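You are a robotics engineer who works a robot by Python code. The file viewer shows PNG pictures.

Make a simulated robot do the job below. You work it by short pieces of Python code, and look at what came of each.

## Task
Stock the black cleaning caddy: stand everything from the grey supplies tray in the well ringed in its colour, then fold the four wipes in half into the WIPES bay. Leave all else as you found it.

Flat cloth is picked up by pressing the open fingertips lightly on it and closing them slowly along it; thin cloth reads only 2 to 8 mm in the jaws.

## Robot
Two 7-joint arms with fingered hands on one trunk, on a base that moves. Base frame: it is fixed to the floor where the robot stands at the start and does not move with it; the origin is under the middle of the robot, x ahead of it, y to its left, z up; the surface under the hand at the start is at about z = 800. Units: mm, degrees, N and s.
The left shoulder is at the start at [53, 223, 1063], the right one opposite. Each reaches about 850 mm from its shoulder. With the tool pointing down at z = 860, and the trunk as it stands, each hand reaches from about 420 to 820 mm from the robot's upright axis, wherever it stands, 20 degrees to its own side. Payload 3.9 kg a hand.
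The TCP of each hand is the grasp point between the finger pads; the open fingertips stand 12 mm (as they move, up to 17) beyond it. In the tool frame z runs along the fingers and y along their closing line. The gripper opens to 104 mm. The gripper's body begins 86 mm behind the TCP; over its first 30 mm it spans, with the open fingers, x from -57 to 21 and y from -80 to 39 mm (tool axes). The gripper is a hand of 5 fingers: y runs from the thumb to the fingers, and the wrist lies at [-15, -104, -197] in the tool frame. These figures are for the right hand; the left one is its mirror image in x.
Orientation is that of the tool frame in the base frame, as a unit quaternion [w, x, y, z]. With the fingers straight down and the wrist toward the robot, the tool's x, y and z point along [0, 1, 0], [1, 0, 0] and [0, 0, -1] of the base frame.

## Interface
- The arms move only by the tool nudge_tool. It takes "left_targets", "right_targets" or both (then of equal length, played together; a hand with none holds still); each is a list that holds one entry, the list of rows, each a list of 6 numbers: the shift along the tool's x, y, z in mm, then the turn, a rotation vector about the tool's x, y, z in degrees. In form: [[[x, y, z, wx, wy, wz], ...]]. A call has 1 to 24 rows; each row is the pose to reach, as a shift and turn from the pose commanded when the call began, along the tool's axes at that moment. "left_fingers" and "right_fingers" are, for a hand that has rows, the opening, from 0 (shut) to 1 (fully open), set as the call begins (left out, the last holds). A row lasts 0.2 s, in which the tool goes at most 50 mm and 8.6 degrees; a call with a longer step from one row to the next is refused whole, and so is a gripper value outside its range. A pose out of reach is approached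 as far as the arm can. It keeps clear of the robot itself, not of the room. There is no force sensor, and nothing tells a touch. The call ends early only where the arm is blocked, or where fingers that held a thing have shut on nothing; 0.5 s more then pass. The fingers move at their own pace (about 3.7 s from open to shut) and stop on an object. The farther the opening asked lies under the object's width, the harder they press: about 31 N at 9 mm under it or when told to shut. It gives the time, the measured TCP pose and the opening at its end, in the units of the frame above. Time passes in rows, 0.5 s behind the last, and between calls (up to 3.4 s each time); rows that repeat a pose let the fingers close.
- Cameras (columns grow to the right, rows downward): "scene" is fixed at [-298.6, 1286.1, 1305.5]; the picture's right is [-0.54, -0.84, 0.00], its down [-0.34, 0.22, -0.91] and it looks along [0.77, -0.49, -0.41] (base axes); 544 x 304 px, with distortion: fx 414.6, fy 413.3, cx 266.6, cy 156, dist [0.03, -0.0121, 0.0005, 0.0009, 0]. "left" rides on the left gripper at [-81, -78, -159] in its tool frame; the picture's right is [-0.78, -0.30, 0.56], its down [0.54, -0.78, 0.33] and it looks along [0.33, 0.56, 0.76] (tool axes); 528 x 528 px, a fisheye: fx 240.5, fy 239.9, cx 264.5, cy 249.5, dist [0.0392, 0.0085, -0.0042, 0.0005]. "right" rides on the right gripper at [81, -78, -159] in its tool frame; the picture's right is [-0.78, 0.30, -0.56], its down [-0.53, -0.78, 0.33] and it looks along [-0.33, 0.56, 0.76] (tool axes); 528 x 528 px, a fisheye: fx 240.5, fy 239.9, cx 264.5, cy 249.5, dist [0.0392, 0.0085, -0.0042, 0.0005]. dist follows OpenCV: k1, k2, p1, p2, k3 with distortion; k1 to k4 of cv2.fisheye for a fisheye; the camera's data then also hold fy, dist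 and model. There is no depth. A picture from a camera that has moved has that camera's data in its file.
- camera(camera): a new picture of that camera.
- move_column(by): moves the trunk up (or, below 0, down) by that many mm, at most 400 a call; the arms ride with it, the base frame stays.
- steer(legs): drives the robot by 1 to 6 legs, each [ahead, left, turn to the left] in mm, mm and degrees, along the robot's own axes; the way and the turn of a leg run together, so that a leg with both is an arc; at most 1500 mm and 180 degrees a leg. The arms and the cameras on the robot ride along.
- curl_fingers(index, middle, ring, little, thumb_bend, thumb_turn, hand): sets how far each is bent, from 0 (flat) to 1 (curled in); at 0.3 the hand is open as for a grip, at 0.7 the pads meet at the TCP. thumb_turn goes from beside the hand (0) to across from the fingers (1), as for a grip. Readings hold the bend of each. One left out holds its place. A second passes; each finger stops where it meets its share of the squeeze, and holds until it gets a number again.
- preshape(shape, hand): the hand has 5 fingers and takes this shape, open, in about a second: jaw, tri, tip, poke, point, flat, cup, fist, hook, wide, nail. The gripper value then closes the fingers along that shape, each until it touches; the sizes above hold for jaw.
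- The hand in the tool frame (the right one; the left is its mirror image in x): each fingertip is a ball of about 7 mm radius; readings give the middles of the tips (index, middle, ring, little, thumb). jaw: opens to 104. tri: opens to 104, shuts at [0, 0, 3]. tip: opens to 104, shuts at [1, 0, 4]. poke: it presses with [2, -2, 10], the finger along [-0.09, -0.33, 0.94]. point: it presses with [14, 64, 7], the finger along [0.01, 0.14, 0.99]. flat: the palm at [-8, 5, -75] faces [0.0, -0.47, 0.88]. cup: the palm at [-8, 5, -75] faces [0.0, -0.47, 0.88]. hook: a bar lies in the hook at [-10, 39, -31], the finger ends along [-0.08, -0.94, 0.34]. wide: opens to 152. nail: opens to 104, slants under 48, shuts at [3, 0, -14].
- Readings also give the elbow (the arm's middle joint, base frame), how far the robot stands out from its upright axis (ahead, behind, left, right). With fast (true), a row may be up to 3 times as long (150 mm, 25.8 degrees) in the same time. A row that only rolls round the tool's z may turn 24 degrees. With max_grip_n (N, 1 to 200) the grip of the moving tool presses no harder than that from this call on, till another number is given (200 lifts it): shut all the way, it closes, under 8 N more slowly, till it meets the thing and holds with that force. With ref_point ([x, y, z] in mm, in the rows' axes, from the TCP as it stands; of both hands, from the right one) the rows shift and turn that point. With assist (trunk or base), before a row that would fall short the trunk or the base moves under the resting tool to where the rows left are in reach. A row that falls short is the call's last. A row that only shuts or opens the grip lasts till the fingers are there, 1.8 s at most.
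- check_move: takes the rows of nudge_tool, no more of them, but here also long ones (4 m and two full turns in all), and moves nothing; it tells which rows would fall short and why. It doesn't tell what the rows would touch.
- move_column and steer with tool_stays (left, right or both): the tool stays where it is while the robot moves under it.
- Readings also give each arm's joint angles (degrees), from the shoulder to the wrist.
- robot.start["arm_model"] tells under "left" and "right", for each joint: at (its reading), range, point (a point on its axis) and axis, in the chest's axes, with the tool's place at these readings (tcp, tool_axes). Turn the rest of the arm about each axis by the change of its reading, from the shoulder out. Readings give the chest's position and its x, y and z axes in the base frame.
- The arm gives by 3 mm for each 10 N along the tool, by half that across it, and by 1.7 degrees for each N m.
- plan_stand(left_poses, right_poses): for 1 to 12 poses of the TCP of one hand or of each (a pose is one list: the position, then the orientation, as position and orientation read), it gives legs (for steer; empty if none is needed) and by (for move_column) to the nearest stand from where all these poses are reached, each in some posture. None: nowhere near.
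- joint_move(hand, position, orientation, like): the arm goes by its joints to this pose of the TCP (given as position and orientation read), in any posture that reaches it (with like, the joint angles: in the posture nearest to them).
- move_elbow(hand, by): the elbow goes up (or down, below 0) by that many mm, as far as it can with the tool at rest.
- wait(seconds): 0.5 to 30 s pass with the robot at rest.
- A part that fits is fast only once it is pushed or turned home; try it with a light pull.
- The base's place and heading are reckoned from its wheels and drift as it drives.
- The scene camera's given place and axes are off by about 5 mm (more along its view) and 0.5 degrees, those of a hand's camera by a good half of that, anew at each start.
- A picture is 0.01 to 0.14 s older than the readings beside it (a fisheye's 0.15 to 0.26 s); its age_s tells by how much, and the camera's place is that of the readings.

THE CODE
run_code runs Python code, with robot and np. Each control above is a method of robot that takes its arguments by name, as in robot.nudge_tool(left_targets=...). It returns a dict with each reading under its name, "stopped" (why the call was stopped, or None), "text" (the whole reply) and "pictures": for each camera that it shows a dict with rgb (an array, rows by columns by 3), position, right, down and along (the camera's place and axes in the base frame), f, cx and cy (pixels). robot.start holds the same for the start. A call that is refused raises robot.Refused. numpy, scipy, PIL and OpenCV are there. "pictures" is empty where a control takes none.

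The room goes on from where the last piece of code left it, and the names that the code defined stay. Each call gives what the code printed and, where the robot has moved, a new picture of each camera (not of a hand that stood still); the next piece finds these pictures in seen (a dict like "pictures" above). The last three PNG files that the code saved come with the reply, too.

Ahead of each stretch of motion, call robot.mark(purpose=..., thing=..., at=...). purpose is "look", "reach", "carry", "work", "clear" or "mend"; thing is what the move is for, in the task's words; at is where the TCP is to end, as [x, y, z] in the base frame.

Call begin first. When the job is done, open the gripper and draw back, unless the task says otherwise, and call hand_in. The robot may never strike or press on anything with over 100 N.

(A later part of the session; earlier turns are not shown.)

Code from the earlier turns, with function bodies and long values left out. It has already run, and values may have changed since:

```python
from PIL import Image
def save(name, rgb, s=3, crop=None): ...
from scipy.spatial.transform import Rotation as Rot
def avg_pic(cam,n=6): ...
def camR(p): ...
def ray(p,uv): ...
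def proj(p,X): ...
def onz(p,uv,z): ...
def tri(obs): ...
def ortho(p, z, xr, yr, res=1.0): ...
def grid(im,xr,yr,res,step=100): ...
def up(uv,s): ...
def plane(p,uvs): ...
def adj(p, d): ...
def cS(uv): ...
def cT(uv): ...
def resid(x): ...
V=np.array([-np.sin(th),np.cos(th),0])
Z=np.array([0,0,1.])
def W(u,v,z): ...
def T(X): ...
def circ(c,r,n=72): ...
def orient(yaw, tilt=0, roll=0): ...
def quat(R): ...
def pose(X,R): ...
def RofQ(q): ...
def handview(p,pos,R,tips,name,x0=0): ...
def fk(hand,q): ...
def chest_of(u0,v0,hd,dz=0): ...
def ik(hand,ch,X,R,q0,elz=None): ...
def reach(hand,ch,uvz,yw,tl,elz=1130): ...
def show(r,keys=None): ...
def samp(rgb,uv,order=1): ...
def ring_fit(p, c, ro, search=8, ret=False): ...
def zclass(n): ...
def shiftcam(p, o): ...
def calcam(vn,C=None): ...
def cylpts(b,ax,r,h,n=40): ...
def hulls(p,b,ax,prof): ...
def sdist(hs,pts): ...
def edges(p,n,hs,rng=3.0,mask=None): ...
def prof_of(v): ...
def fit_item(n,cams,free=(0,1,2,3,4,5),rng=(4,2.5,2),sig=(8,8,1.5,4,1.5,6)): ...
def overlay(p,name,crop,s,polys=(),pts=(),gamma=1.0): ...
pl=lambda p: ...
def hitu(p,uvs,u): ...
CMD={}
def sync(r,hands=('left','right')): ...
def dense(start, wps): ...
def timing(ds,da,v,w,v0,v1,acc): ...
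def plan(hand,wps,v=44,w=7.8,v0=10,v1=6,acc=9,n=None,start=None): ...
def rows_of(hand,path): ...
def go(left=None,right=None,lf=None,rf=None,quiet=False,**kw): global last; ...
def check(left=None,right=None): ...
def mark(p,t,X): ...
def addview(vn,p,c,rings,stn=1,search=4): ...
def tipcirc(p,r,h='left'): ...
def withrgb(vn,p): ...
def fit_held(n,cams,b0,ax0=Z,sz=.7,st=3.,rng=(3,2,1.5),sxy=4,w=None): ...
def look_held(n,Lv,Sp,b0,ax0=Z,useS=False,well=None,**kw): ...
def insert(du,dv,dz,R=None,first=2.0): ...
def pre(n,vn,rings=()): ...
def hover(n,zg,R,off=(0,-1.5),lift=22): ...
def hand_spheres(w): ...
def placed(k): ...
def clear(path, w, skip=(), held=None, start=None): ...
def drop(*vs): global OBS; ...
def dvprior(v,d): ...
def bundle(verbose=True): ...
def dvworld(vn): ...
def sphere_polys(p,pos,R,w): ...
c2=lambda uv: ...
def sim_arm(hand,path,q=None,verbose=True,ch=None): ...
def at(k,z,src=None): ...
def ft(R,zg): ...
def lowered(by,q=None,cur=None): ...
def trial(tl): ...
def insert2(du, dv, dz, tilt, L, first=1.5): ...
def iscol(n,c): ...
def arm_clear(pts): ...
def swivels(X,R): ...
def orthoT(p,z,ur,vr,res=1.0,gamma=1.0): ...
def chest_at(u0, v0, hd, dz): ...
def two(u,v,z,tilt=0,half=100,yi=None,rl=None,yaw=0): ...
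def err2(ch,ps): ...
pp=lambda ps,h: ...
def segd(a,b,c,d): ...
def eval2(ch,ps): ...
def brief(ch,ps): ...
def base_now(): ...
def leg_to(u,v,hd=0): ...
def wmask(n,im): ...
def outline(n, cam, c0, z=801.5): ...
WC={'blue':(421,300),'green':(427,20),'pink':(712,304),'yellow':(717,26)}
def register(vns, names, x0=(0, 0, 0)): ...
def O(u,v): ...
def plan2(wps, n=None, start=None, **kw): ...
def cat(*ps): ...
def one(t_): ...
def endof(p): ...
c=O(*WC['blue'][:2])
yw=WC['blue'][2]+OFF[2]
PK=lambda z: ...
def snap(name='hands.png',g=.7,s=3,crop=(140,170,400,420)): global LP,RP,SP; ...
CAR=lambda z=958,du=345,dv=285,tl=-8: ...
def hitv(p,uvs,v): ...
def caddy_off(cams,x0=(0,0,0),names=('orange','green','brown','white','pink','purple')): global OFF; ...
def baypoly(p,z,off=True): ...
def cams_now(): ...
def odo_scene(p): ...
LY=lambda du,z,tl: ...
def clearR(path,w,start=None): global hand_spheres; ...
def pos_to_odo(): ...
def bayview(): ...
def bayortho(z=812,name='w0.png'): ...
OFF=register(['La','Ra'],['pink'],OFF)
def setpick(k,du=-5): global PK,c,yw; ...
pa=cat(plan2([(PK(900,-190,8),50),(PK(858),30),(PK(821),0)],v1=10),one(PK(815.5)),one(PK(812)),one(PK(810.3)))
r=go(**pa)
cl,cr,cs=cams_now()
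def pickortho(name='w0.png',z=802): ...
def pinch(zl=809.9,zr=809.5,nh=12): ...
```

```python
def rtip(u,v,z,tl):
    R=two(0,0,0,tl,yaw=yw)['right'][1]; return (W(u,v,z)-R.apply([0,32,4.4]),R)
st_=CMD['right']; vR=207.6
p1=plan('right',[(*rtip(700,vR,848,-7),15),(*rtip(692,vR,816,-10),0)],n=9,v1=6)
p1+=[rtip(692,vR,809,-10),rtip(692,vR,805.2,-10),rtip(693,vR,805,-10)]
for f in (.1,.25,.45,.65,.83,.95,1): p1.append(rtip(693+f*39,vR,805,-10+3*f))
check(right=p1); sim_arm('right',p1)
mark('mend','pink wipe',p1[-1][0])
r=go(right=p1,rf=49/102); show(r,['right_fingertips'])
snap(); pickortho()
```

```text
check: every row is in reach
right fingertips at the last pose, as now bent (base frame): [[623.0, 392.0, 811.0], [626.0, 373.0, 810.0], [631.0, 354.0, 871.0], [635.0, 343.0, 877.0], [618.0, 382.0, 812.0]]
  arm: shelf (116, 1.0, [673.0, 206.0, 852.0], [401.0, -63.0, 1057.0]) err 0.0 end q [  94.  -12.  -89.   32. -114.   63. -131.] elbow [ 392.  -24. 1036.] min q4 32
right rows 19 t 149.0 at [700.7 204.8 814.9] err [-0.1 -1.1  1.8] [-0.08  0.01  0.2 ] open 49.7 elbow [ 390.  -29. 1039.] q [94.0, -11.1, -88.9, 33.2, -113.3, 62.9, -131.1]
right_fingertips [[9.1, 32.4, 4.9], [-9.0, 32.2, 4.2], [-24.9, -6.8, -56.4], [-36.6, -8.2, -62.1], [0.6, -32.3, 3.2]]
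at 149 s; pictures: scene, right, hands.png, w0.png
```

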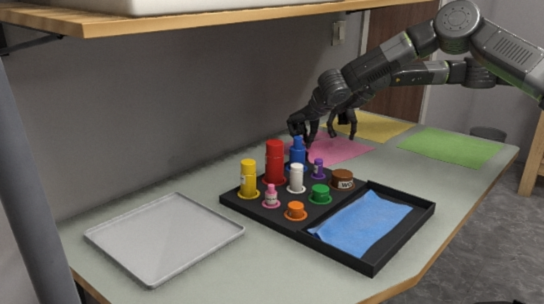

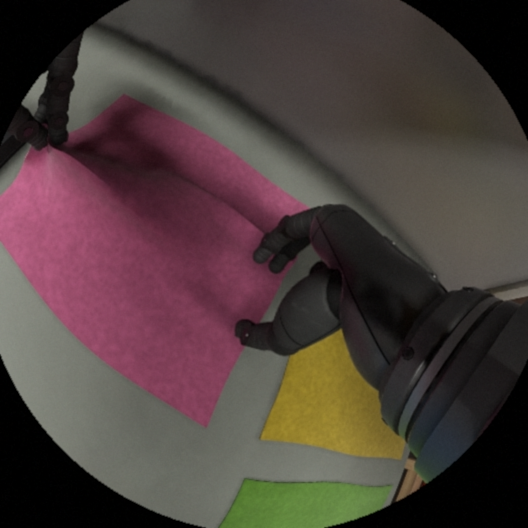

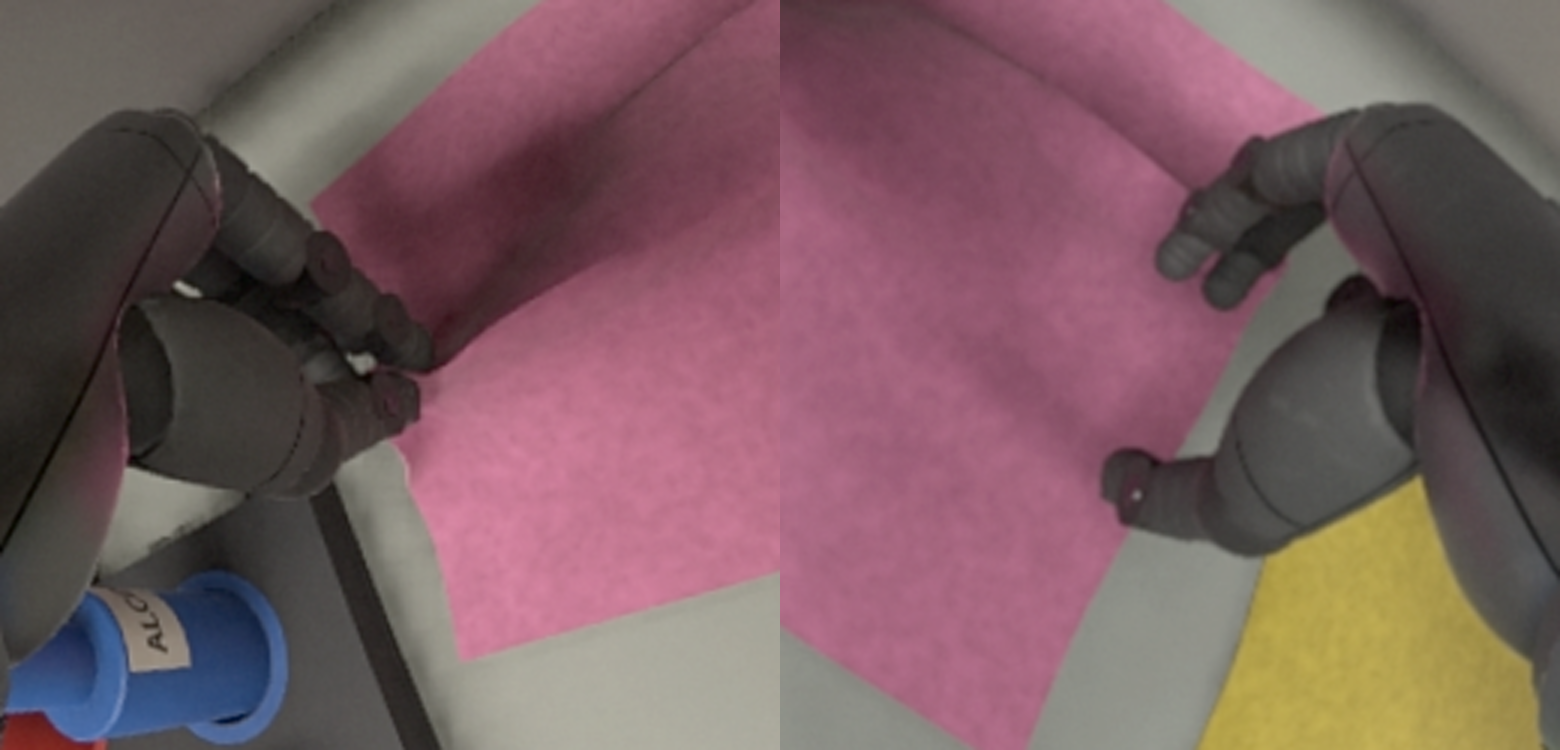

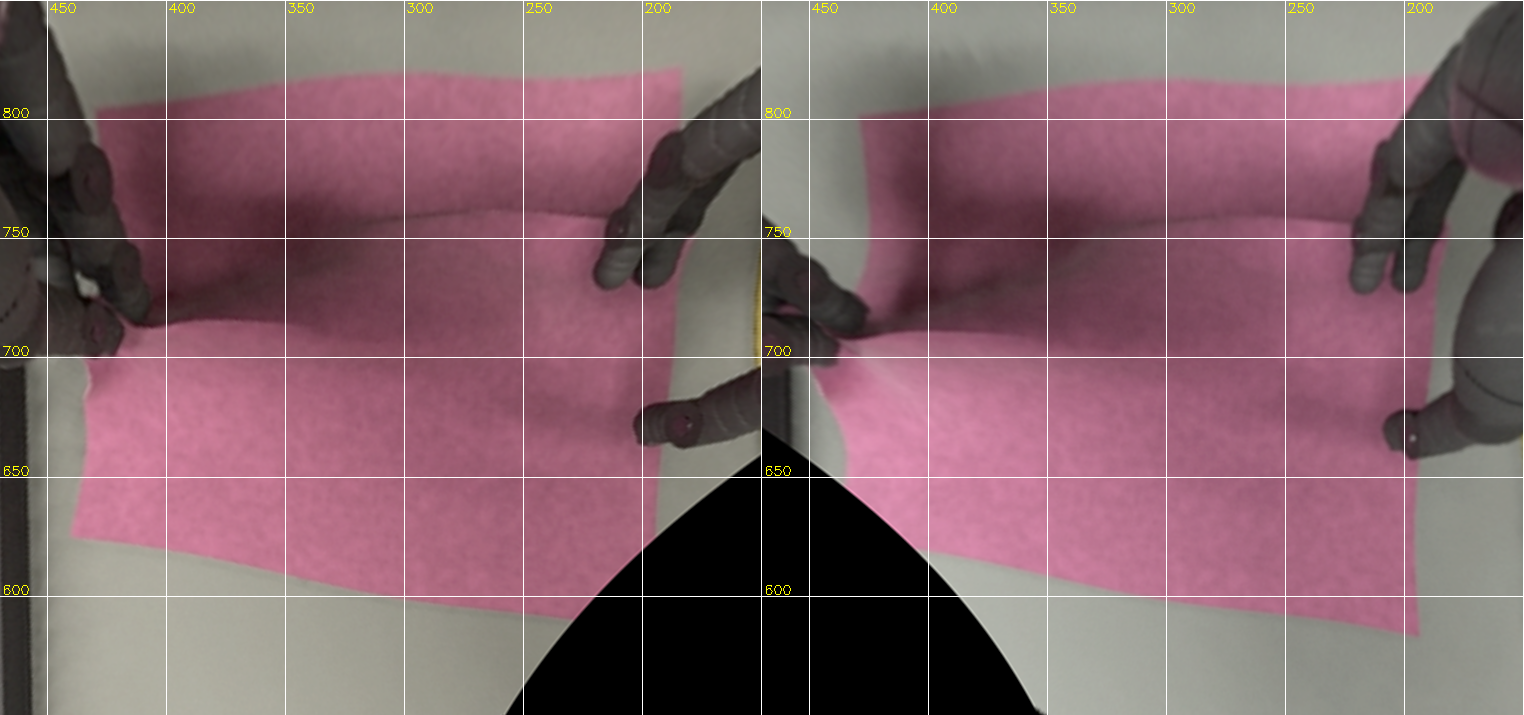

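```python
def rtip2(u,v,z,tl,yi):
    R=two(0,0,0,tl,yaw=yw,yi=yi)['right'][1]; return (W(u,v,z)-R.apply([0,32,4.4]),R)
p1=[rtip2(732.5,vR+.5,805,-5,0),rtip2(733,vR+1,804.8,-2,-2),rtip2(733.5,vR+1.5,804.2,1,-2.5),rtip2(733.5,vR+1.5,803.8,2,-2.5)]; check(right=p1)
r=go(right=p1); show(r,['right_fingertips']); print(T(CMD['right'][0]))
r=go(right=[CMD['right']]*2,rf=0,max_grip_n=20); show(r,['right_fingertips'])
snap(s=4,crop=(180,200,380,400)); pickortho()
```

```text
check: every row is in reach
right fingertips at the last pose, as now bent (base frame): [[651.0, 402.0, 806.0], [655.0, 385.0, 805.0], [619.0, 356.0, 862.0], [621.0, 344.0, 867.0], [590.0, 380.0, 804.0]]
right rows 4 t 150.3 at [701.2 208.8 811.9] err [-0.2 -1.7  4.7] [0.13 0.05 0.2 ] open 50.5 elbow [ 395.  -48. 1039.] q [94.3, -7.7, -95.0, 45.9, -124.0, 61.8, -111.1]
right_fingertips [[9.1, 32.4, 4.9], [-7.2, 34.4, 4.5], [-24.9, -6.8, -56.4], [-36.6, -8.2, -62.1], [0.6, -32.3, 3.2]]
[701.40348098 210.45230468 807.16819522]
right rows 2 t 153.5 at [701.6 210.3 810.7] err [ 0.2 -0.1  3.5] [ 0.2  -0.05  0.29] open 0.0 elbow [ 395.  -48. 1038.] q [94.2, -7.7, -95.1, 46.0, -124.3, 61.5, -110.8]
right_fingertips [[8.7, -4.1, 1.3], [-10.1, -3.4, 2.3], [-25.3, -6.8, -62.4], [-36.0, -6.7, -68.2], [2.0, -18.1, 2.3]]
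at 153 s; pictures: scene, right, hands.png, w0.png
```

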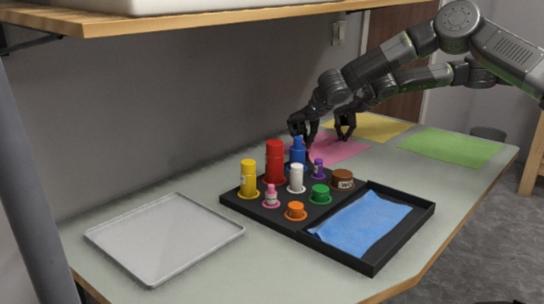

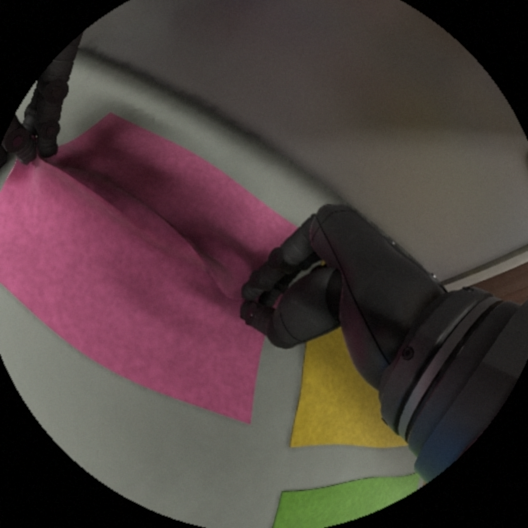

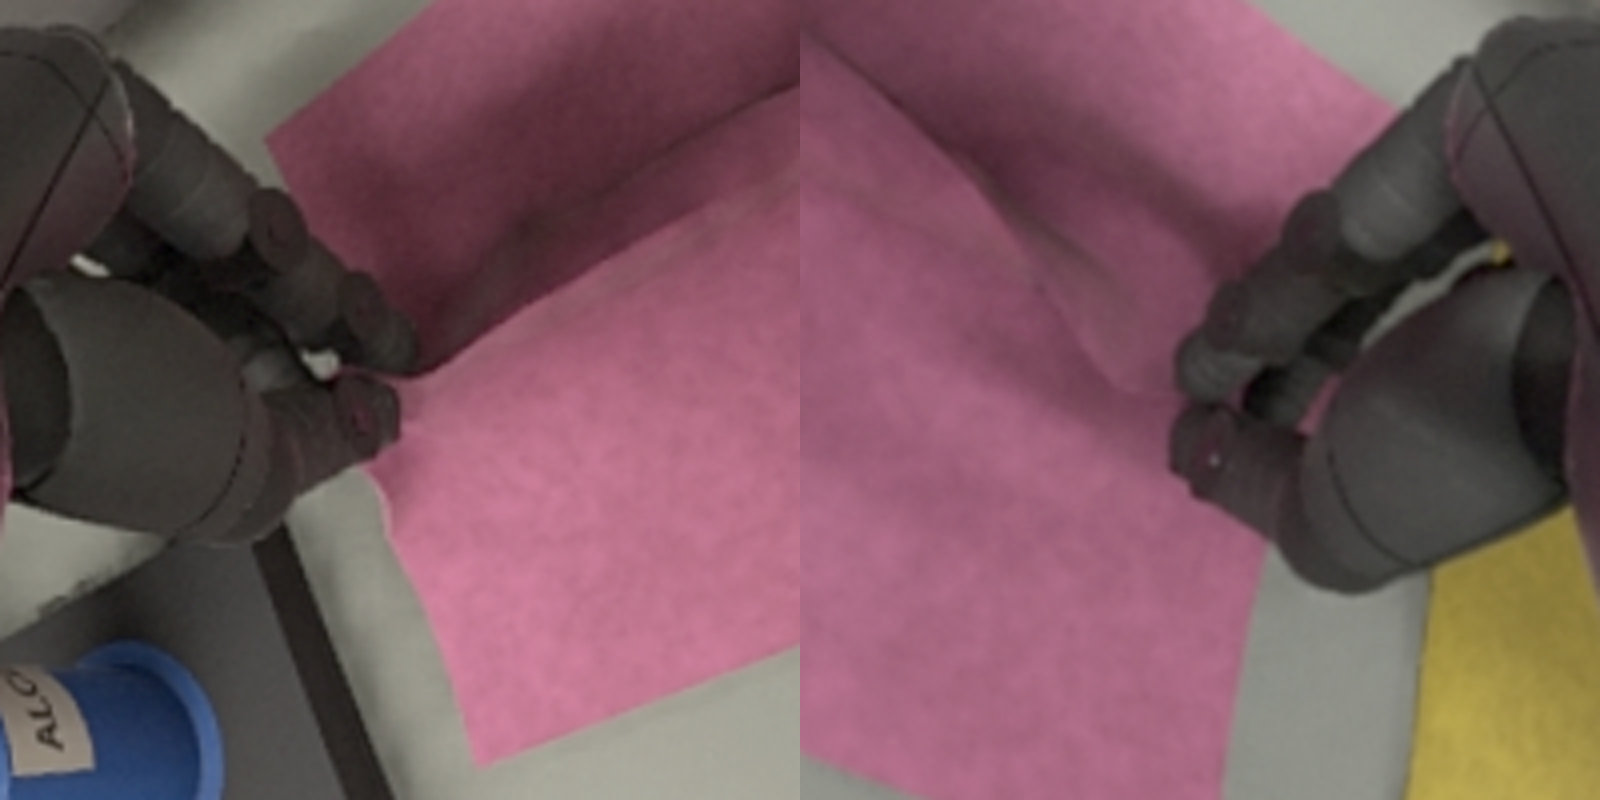

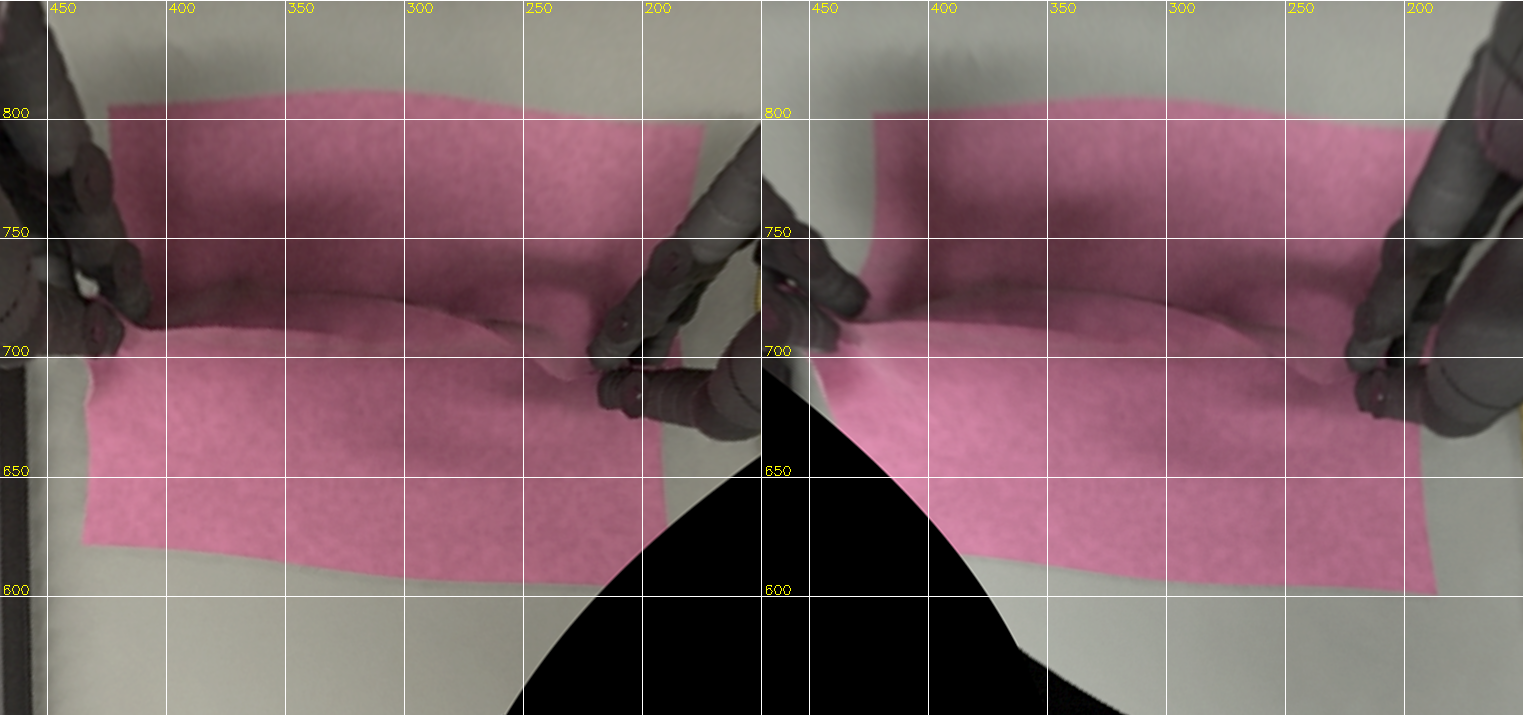

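```python
import inspect
print({k:(T(CMD[k][0]).round(1)) for k in CMD})
print(WC, OFF)
snap()
```

```text
{'left': array([701. , 411.6, 846. ]), 'right': array([701.4, 210.5, 807.2])}
{'blue': (np.float64(419.3125), np.float64(304.25), np.float64(-0.8074238317321829)), 'green': (np.float64(423.375), np.float64(25.0), np.float64(-0.772322796619688)), 'pink': (np.float64(709.625), np.float64(310.0), np.float64(-0.6319131218209685)), 'yellow': (np.float64(712.375), np.float64(30.25), np.float64(-0.772322796619688))} [-6.45100667 -1.08037582  0.15570093]
at 153 s; pictures: hands.png
```

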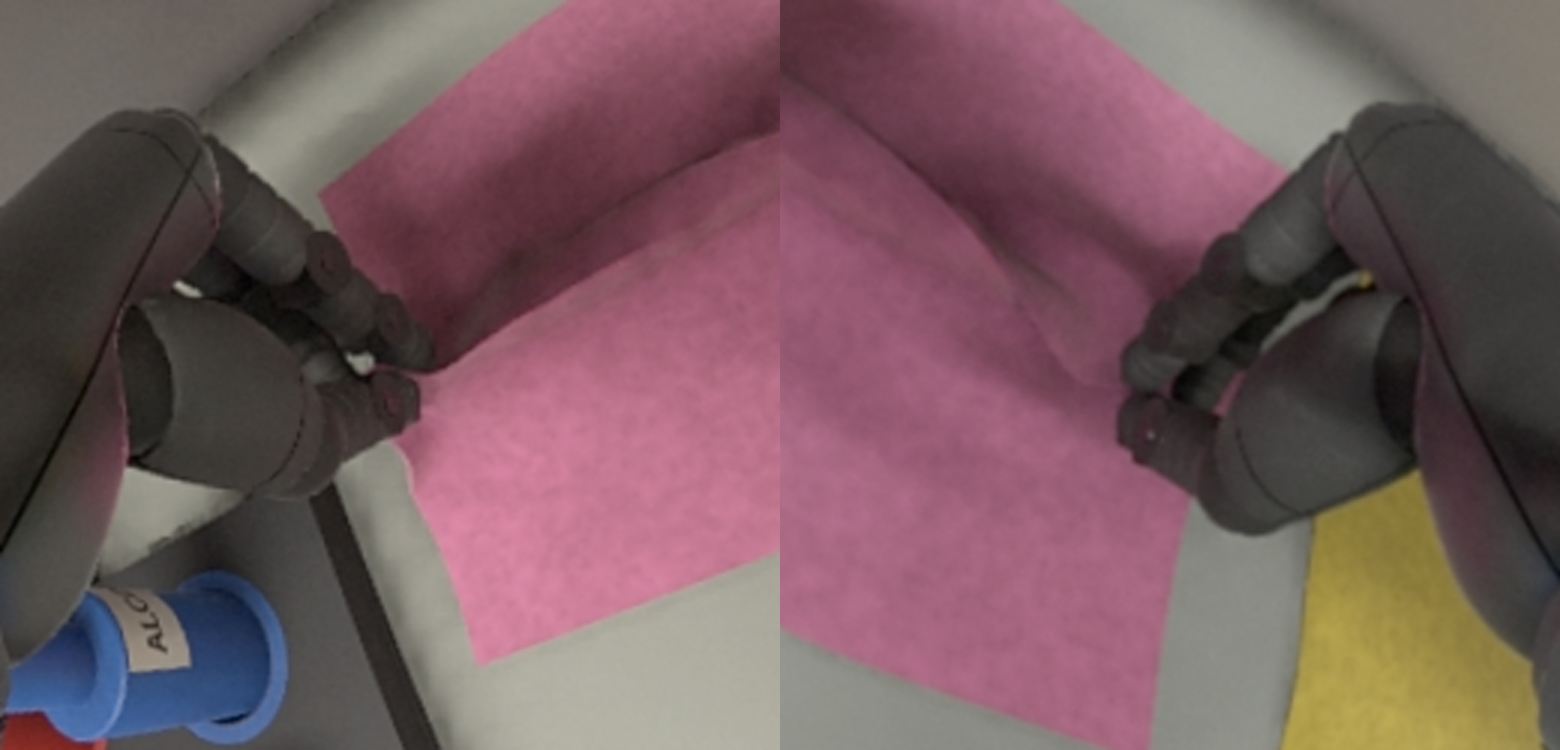

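```python
tg=PK(846)['right']; print(T(tg[0]).round(1), T(CMD['right'][0]).round(1), np.degrees((tg[1]*CMD['right'][1].inv()).magnitude()))
tg=(tg[0]+3*V,tg[1])
mark('work','pink wipe',tg[0])
p0=CMD['right']
pa=plan('right',[(p0[0]+14*Z,p0[1],6),(tg[0],tg[1],0)],v=11,v0=5,v1=4,acc=3)
print([T(p[0]).round(0) for p in pa])
r=go(right=pa); show(r,['fingertips']); snap(s=4,crop=(180,200,380,400))
```

```text
[699.3 207.6 846. ] [701.4 210.5 807.2] 5.719466800394476
[array([701., 210., 813.]), array([701., 210., 822.]), array([700., 211., 833.]), array([700., 211., 841.]), array([699., 211., 846.])]
right rows 5 t 155.1 at [699.2 209.  847.2] err [-0.1 -1.6  1.2] [0.17 0.13 0.19] open 0.0 elbow [ 398.  -59. 1057.] q [97.4, -5.7, -92.2, 47.8, -118.8, 62.8, -119.5]
left_fingertips [[-10.2, 1.6, 4.6], [12.9, -1.0, 2.3], [25.6, -3.3, -64.6], [37.5, -5.8, -70.2], [0.6, -8.6, 3.1]]
right_fingertips [[8.7, -4.1, 1.3], [-8.9, -4.3, 2.4], [-25.4, -4.2, -64.7], [-37.8, -5.4, -70.9], [2.4, -17.5, 2.4]]
at 155 s; pictures: scene, right, hands.png
```

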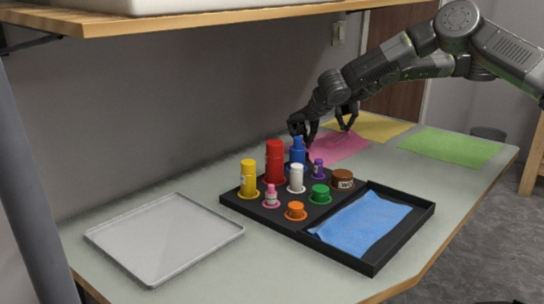

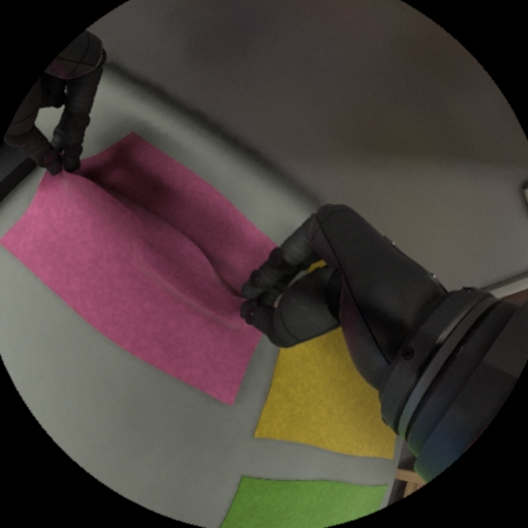

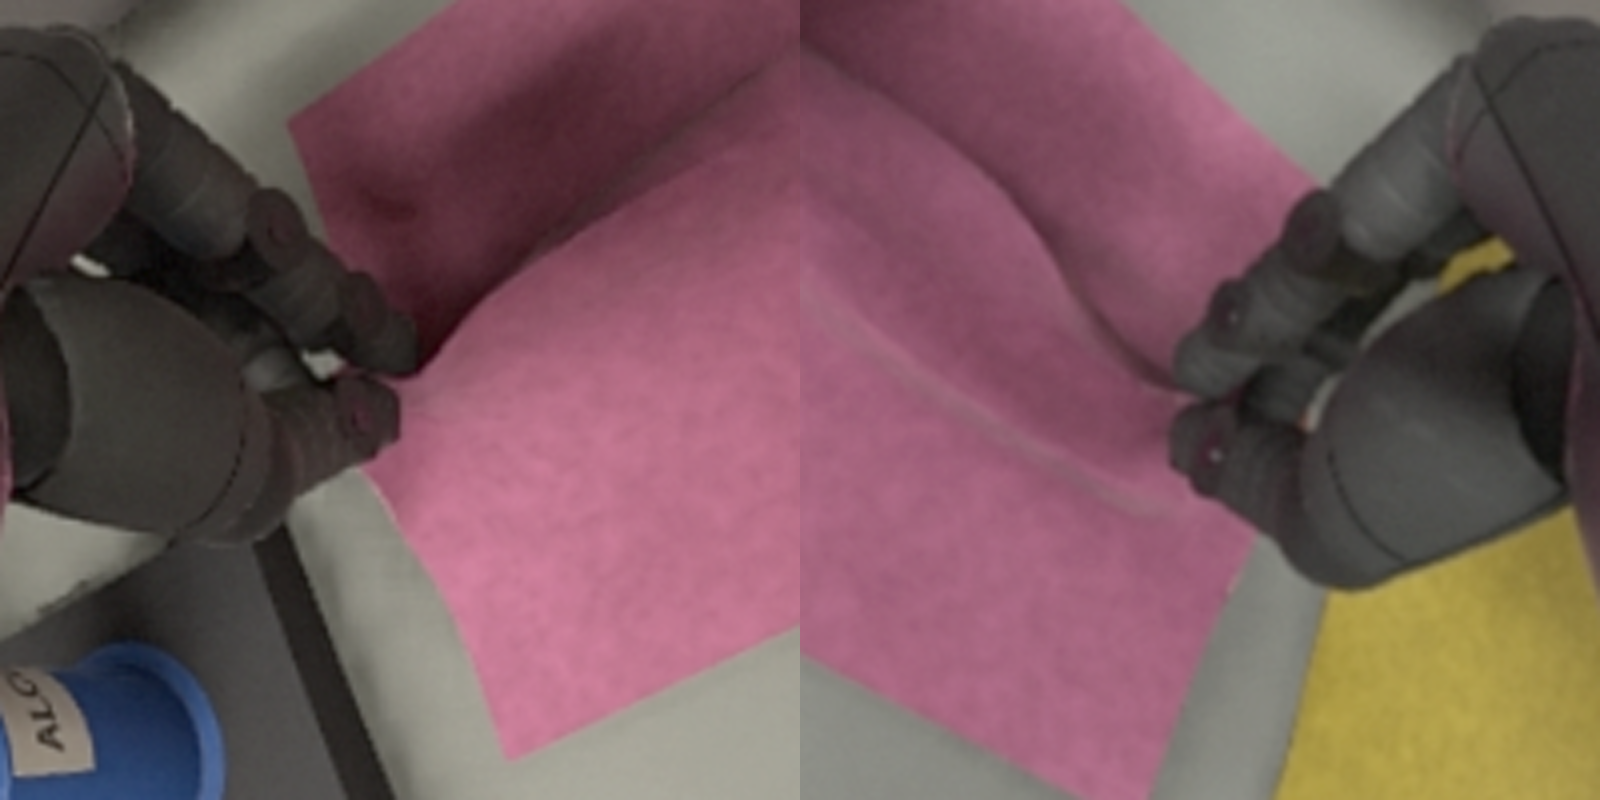

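```python
print(base_now())
```

```text
(array([ 21.94287147, 110.52723823]), np.float64(0.09999999999999787))
at 155 s; pictures: none, as the robot has not moved
```

```python
def adj(t_,dl=(0,0,0),dr=(0,0,0)):
    return {'left':(t_['left'][0]+W(*dl)-W(0,0,0),t_['left'][1]),'right':(t_['right'][0]+W(*dr)-W(0,0,0),t_['right'][1])}
DR=(6,3,0)
A=lambda t_:adj(t_,dr=DR)
pa=plan2([(A(PK(932,-25,0,-2)),45),(A(PK(942,-235,8,-6)),60),(A(CAR()),0)],v=34,v0=12,v1=5,acc=6)
print(len(pa['left']),[T(p[0]).round(0).tolist() for p in pa['left']])
clear(pa['left'],0); clearR(pa['right'],0); sim_arm('left',pa['left']); sim_arm('right',pa['right']); check(**pa)
```

```text
16 [[697.0, 412.0, 860.0], [691.0, 412.0, 879.0], [683.0, 412.0, 903.0], [663.0, 412.0, 925.0], [632.0, 413.0, 934.0], [599.0, 415.0, 936.0], [567.0, 416.0, 937.0], [534.0, 417.0, 939.0], [502.0, 420.0, 941.0], [470.0, 428.0, 943.0], [441.0, 442.0, 946.0], [417.0, 459.0, 950.0], [398.0, 473.0, 953.0], [383.0, 485.0, 955.0], [373.0, 493.0, 957.0], [367.0, 498.0, 958.0]]
clearance {'shelf': 38}
clearance {'shelf': 37}
  arm: shelf (38, 0.9, [632.0, 413.0, 934.0], [329.0, 269.0, 1261.0]) err 0.0 end q [164.  -7. 125. 128.  72.  53.  78.] elbow [ 223.  306. 1356.] min q4 72
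  arm: shelf (38, 1.0, [602.0, 214.0, 936.0], [402.0, -101.0, 1111.0]) err 0.0 end q [ 113.  -12.  -82.   97. -105.   98.  -74.] elbow [ 384.  -27. 1143.] min q4 47
check: every row is in reach
left fingertips at the last pose, as now bent (base frame): [[226.0, 564.0, 956.0], [219.0, 585.0, 956.0], [221.0, 604.0, 1022.0], [217.0, 616.0, 1026.0], [214.0, 572.0, 957.0]]
right fingertips at the last pose, as now bent (base frame): [[275.0, 388.0, 958.0], [281.0, 372.0, 956.0], [296.0, 355.0, 1021.0], [298.0, 342.0, 1027.0], [265.0, 378.0, 959.0]]
at 155 s; pictures: scene
```

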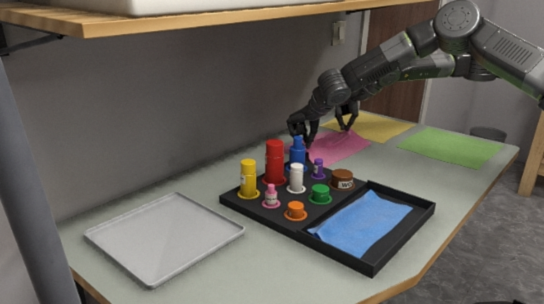

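```python
mark('carry','pink wipe',pa['left'][-1][0])
r=go(**pa); show(r,['fingertips']); snap()
```

```text
left rows 16 t 158.7 at [366.9 494.7 958.9] err [ 0.  -2.8  0.9] [ 0.32 -0.18 -0.06] open 0.0 elbow [ 188.  325. 1371.] q [170.0, -4.2, 130.7, 128.7, 66.8, 44.8, 82.0]
right rows 16 t 158.7 at [372.7 294.3 958.4] err [-0.3 -2.2  0.4] [ 0.07 -0.44 -0.17] open 0.0 elbow [ 371.  -35. 1183.] q [120.2, -10.0, -87.7, 98.0, -98.8, 90.1, -71.9]
left_fingertips [[-10.2, 1.6, 4.6], [12.9, -1.0, 2.3], [25.6, -3.3, -64.6], [37.5, -5.8, -70.2], [0.6, -8.6, 3.1]]
right_fingertips [[8.2, -3.6, 1.4], [-8.9, -4.3, 2.4], [-25.4, -4.2, -64.7], [-37.8, -5.4, -70.9], [2.4, -17.5, 2.4]]
at 159 s; pictures: scene, right, left, hands.png
```

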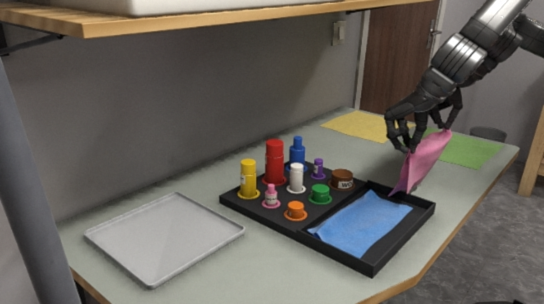

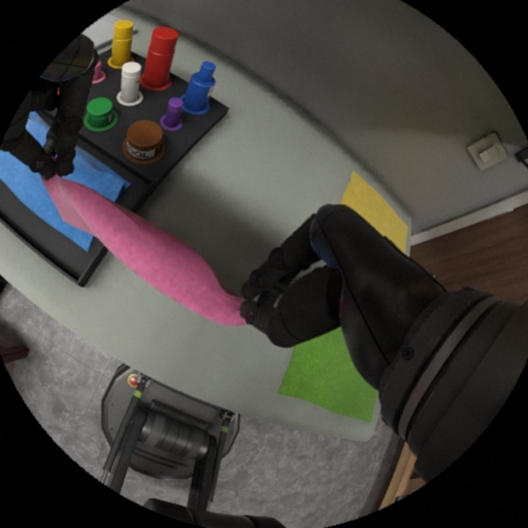

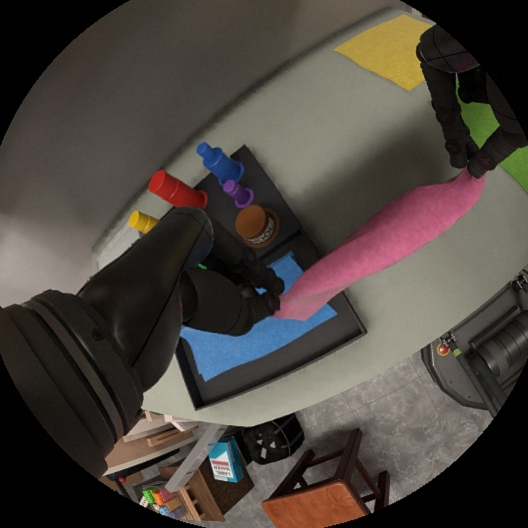

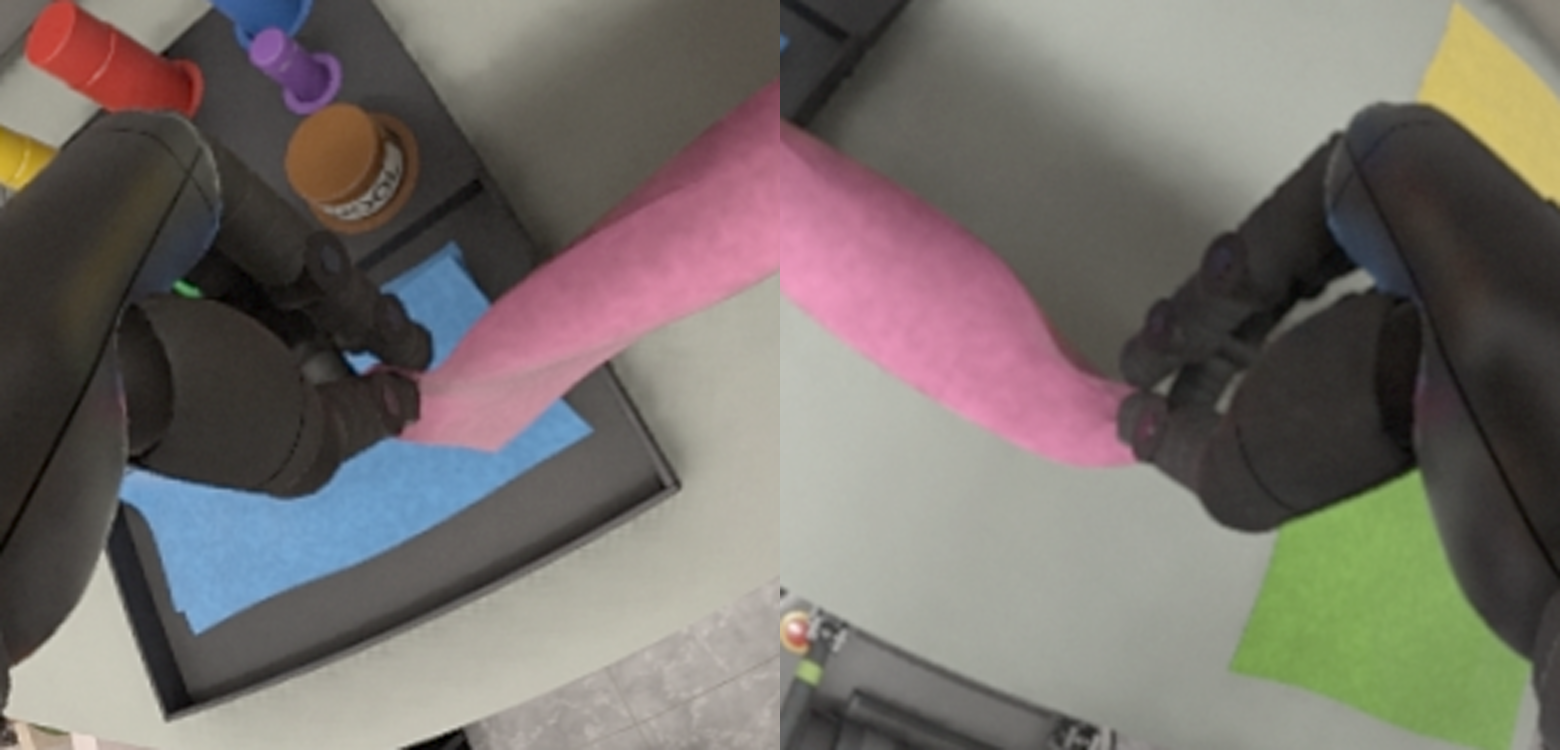

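```python
cl,cr,cs=cams_now()
overlay(cs,'s.png',(350,100,480,230),7,[],[],.7)
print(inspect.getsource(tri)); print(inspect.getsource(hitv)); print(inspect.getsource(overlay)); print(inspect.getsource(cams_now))
```

```text
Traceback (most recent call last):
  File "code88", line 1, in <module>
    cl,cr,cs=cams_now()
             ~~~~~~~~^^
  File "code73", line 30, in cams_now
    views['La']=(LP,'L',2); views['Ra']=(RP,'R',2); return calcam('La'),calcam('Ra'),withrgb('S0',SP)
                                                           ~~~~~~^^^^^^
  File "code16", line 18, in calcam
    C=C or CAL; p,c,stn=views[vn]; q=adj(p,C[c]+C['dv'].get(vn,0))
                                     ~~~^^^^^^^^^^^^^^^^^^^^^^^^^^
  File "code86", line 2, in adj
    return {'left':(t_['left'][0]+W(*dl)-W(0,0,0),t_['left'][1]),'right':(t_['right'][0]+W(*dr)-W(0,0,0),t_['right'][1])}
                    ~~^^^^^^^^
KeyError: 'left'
at 159 s; pictures: none, as the robot has not moved
```

```python
import linecache,re
offs=adj; AO=lambda t_:offs(t_,dr=DR)
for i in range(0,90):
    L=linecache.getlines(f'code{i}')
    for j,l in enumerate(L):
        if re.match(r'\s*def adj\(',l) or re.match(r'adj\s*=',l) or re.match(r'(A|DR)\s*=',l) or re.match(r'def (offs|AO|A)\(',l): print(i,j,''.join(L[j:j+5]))
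```

```text
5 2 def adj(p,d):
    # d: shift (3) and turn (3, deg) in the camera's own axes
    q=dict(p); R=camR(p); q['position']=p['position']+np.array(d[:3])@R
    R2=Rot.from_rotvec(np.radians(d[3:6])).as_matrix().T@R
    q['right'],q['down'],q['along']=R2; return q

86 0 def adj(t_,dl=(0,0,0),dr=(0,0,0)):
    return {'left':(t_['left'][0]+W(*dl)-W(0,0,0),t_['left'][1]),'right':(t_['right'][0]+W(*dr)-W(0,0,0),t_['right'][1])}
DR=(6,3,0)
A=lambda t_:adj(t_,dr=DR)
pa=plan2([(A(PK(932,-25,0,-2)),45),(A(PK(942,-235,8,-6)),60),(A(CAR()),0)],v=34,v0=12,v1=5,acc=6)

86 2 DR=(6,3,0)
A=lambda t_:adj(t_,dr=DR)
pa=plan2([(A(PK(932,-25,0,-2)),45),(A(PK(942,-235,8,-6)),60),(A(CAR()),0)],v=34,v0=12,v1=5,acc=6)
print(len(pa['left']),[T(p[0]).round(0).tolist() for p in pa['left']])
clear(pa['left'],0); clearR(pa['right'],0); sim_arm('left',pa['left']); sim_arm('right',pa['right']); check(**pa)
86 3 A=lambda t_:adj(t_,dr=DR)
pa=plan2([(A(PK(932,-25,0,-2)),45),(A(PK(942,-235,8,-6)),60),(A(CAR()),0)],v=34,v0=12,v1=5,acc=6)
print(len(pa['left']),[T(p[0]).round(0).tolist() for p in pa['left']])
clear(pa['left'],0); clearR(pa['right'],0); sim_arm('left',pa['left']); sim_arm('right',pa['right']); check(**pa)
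at 159 s; pictures: none, as the robot has not moved
```

```python
def adj(p,d):
    q=dict(p); R=camR(p); q['position']=p['position']+np.array(d[:3])@R
    R2=Rot.from_rotvec(np.radians(d[3:6])).as_matrix().T@R
    q['right'],q['down'],q['along']=R2; return q
cl,cr,cs=cams_now()
overlay(cs,'s.png',(350,100,480,230),7,[],[],.7)
```

```text
at 159 s; pictures: s.png
```

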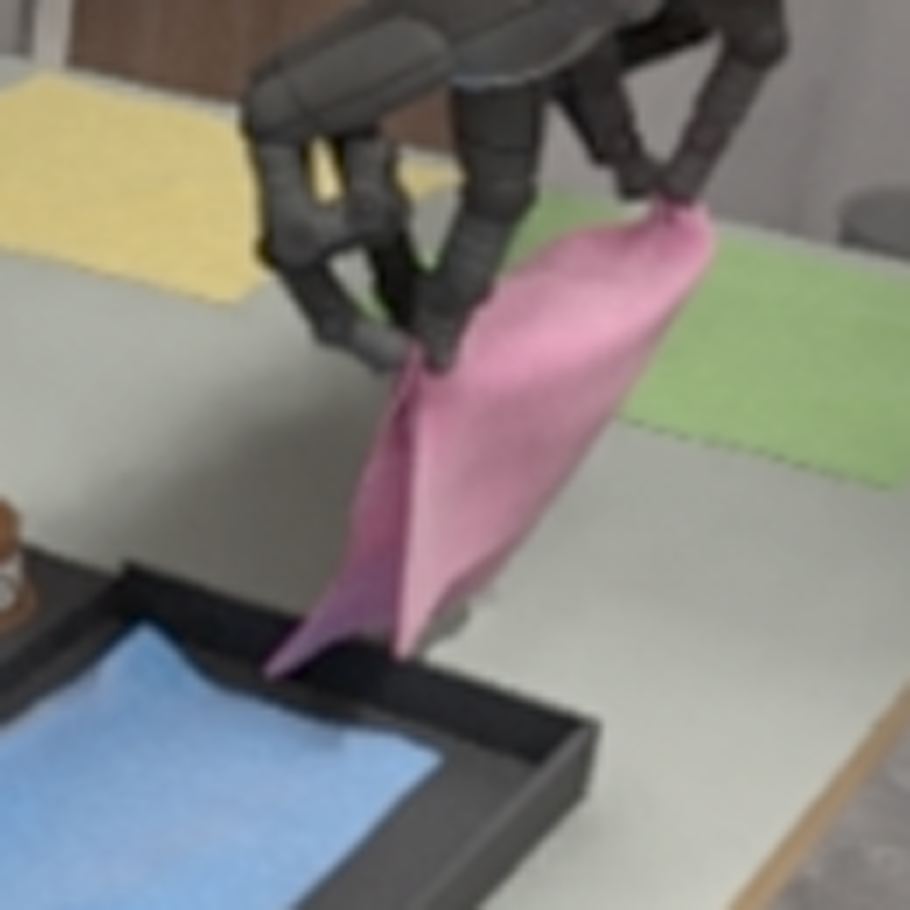

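```python
so=odo_scene(cs)
X,res=tri([(so,np.array([[407.0,193.8]])),(cl,np.array([[306.2,319.5]]))]); print('near-left',T(X).round(1),np.round(res,1))
for v in (490,505,520,535): print(v,hitv(so,np.array([[387.6,196.4],[407,193.8]]),v).round(0).tolist())
Image.fromarray(np.hstack([overlay(cl,None,(260,180,500,360),4,[],[],.7),overlay(cr,None,(20,160,260,340),4,[],[],.7)])).save('hands.png')
```

```text
near-left [346.3 504.4 851.3] [1.8 1.8]
490 [[394.0, 490.0, 819.0], [350.0, 490.0, 843.0]]
505 [[388.0, 505.0, 828.0], [344.0, 505.0, 851.0]]
520 [[382.0, 520.0, 836.0], [339.0, 520.0, 860.0]]
535 [[375.0, 535.0, 845.0], [333.0, 535.0, 868.0]]
at 159 s; pictures: hands.png
```

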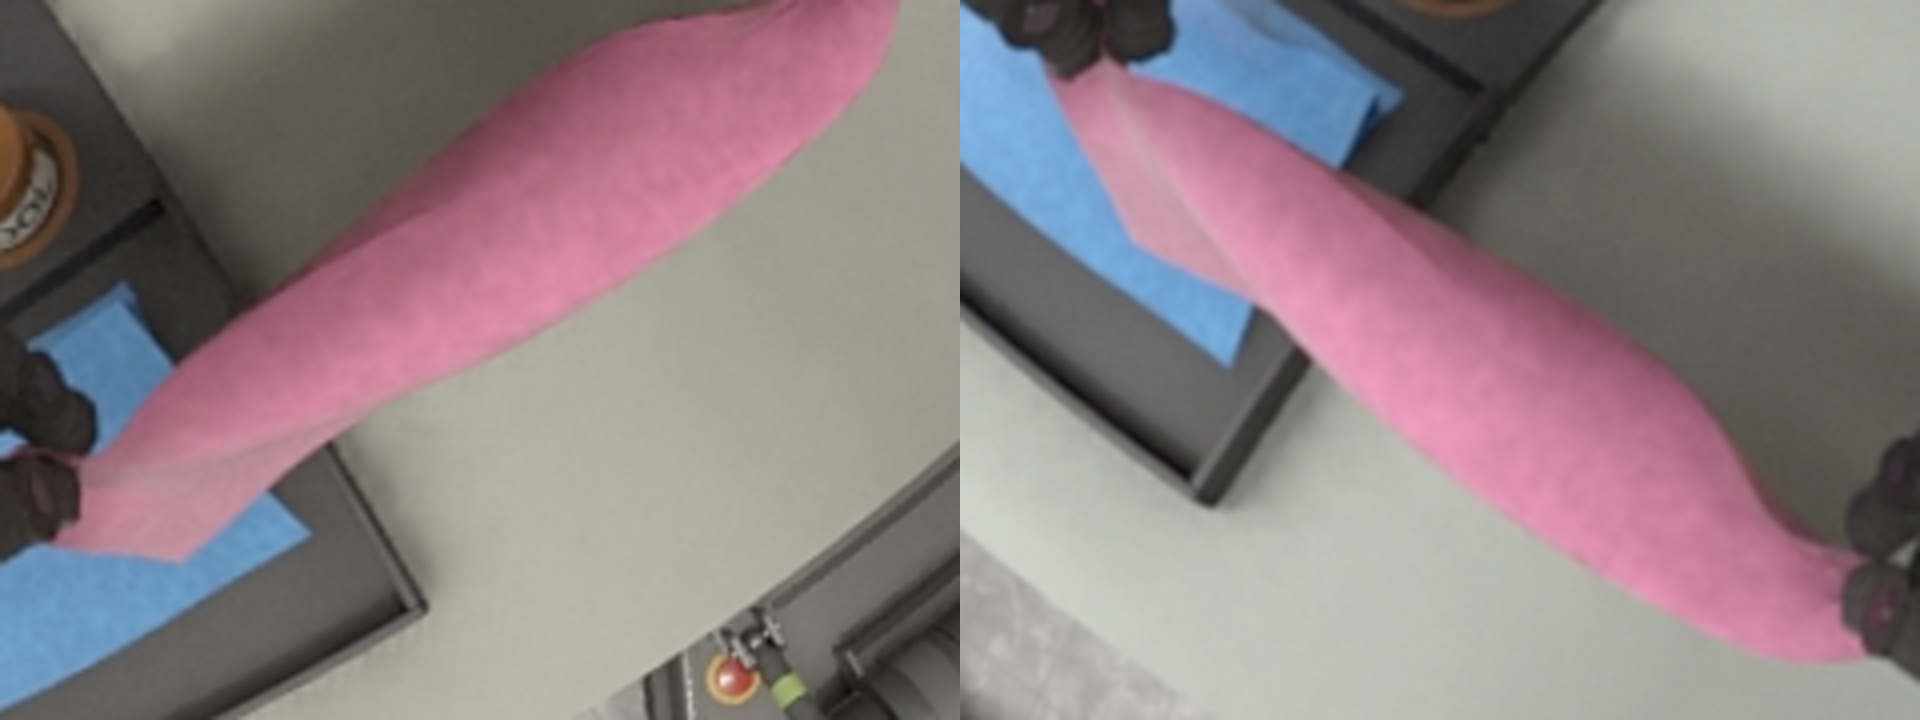

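```python
up={h:(CMD[h][0]+15*Z,CMD[h][1]) for h in CMD}
pa=cat(one({h:(CMD[h][0]+9*Z,CMD[h][1]) for h in CMD}),one(up))
check(**pa)
bx,bh=base_now(); tgt=up['left'][0]+W(5,322,0)-W(bx[0],bx[1],0)
mark('carry','pink wipe',tgt)
r=go(**pa)
lg=leg_to(5,322); print(lg)
r=robot.steer(legs=[lg]); last=r; sync(last); print(r['stopped'],base_now(),{k:T(CMD[k][0]).round(1) for k in CMD})
snap(); cl,cr,cs=cams_now(); caddy_off([cl,cr]); pos_to_odo()
overlay(cs,'s.png',(290,110,450,285),6,[],[],.7);
```

```text
check: every row is in reach
left fingertips at the last pose, as now bent (base frame): [[226.0, 564.0, 971.0], [219.0, 585.0, 971.0], [221.0, 604.0, 1037.0], [217.0, 616.0, 1041.0], [214.0, 572.0, 972.0]]
right fingertips at the last pose, as now bent (base frame): [[276.0, 388.0, 973.0], [281.0, 372.0, 971.0], [296.0, 355.0, 1036.0], [298.0, 342.0, 1042.0], [265.0, 378.0, 974.0]]
left rows 2 t 160.0 at [367.2 494.5 973.6] err [ 0.3 -3.   0.6] [ 0.32 -0.18 -0.06] open 0.0 elbow [ 189.  311. 1372.] q [169.5, -6.5, 129.1, 127.6, 65.7, 48.0, 84.2]
right rows 2 t 160.0 at [372.5 294.1 972.8] err [-0.4 -2.4 -0.2] [ 0.08 -0.44 -0.01] open 0.0 elbow [ 365.  -37. 1197.] q [122.5, -9.7, -87.6, 97.2, -96.4, 89.3, -72.9]
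[-16.8, 211.5, -0.1]
None (array([  1.75236636, 322.46664822]), np.float64(0.5999999999999979)) {'left': array([349. , 712.7, 974.2]), 'right': array([354.2, 512.5, 973.9])}
caddy [-1.75  1.93  0.18] n 240 med 0.41 bay centre [385.3 610.7]
at 163 s; pictures: scene, right, left, hands.png, s.png
```

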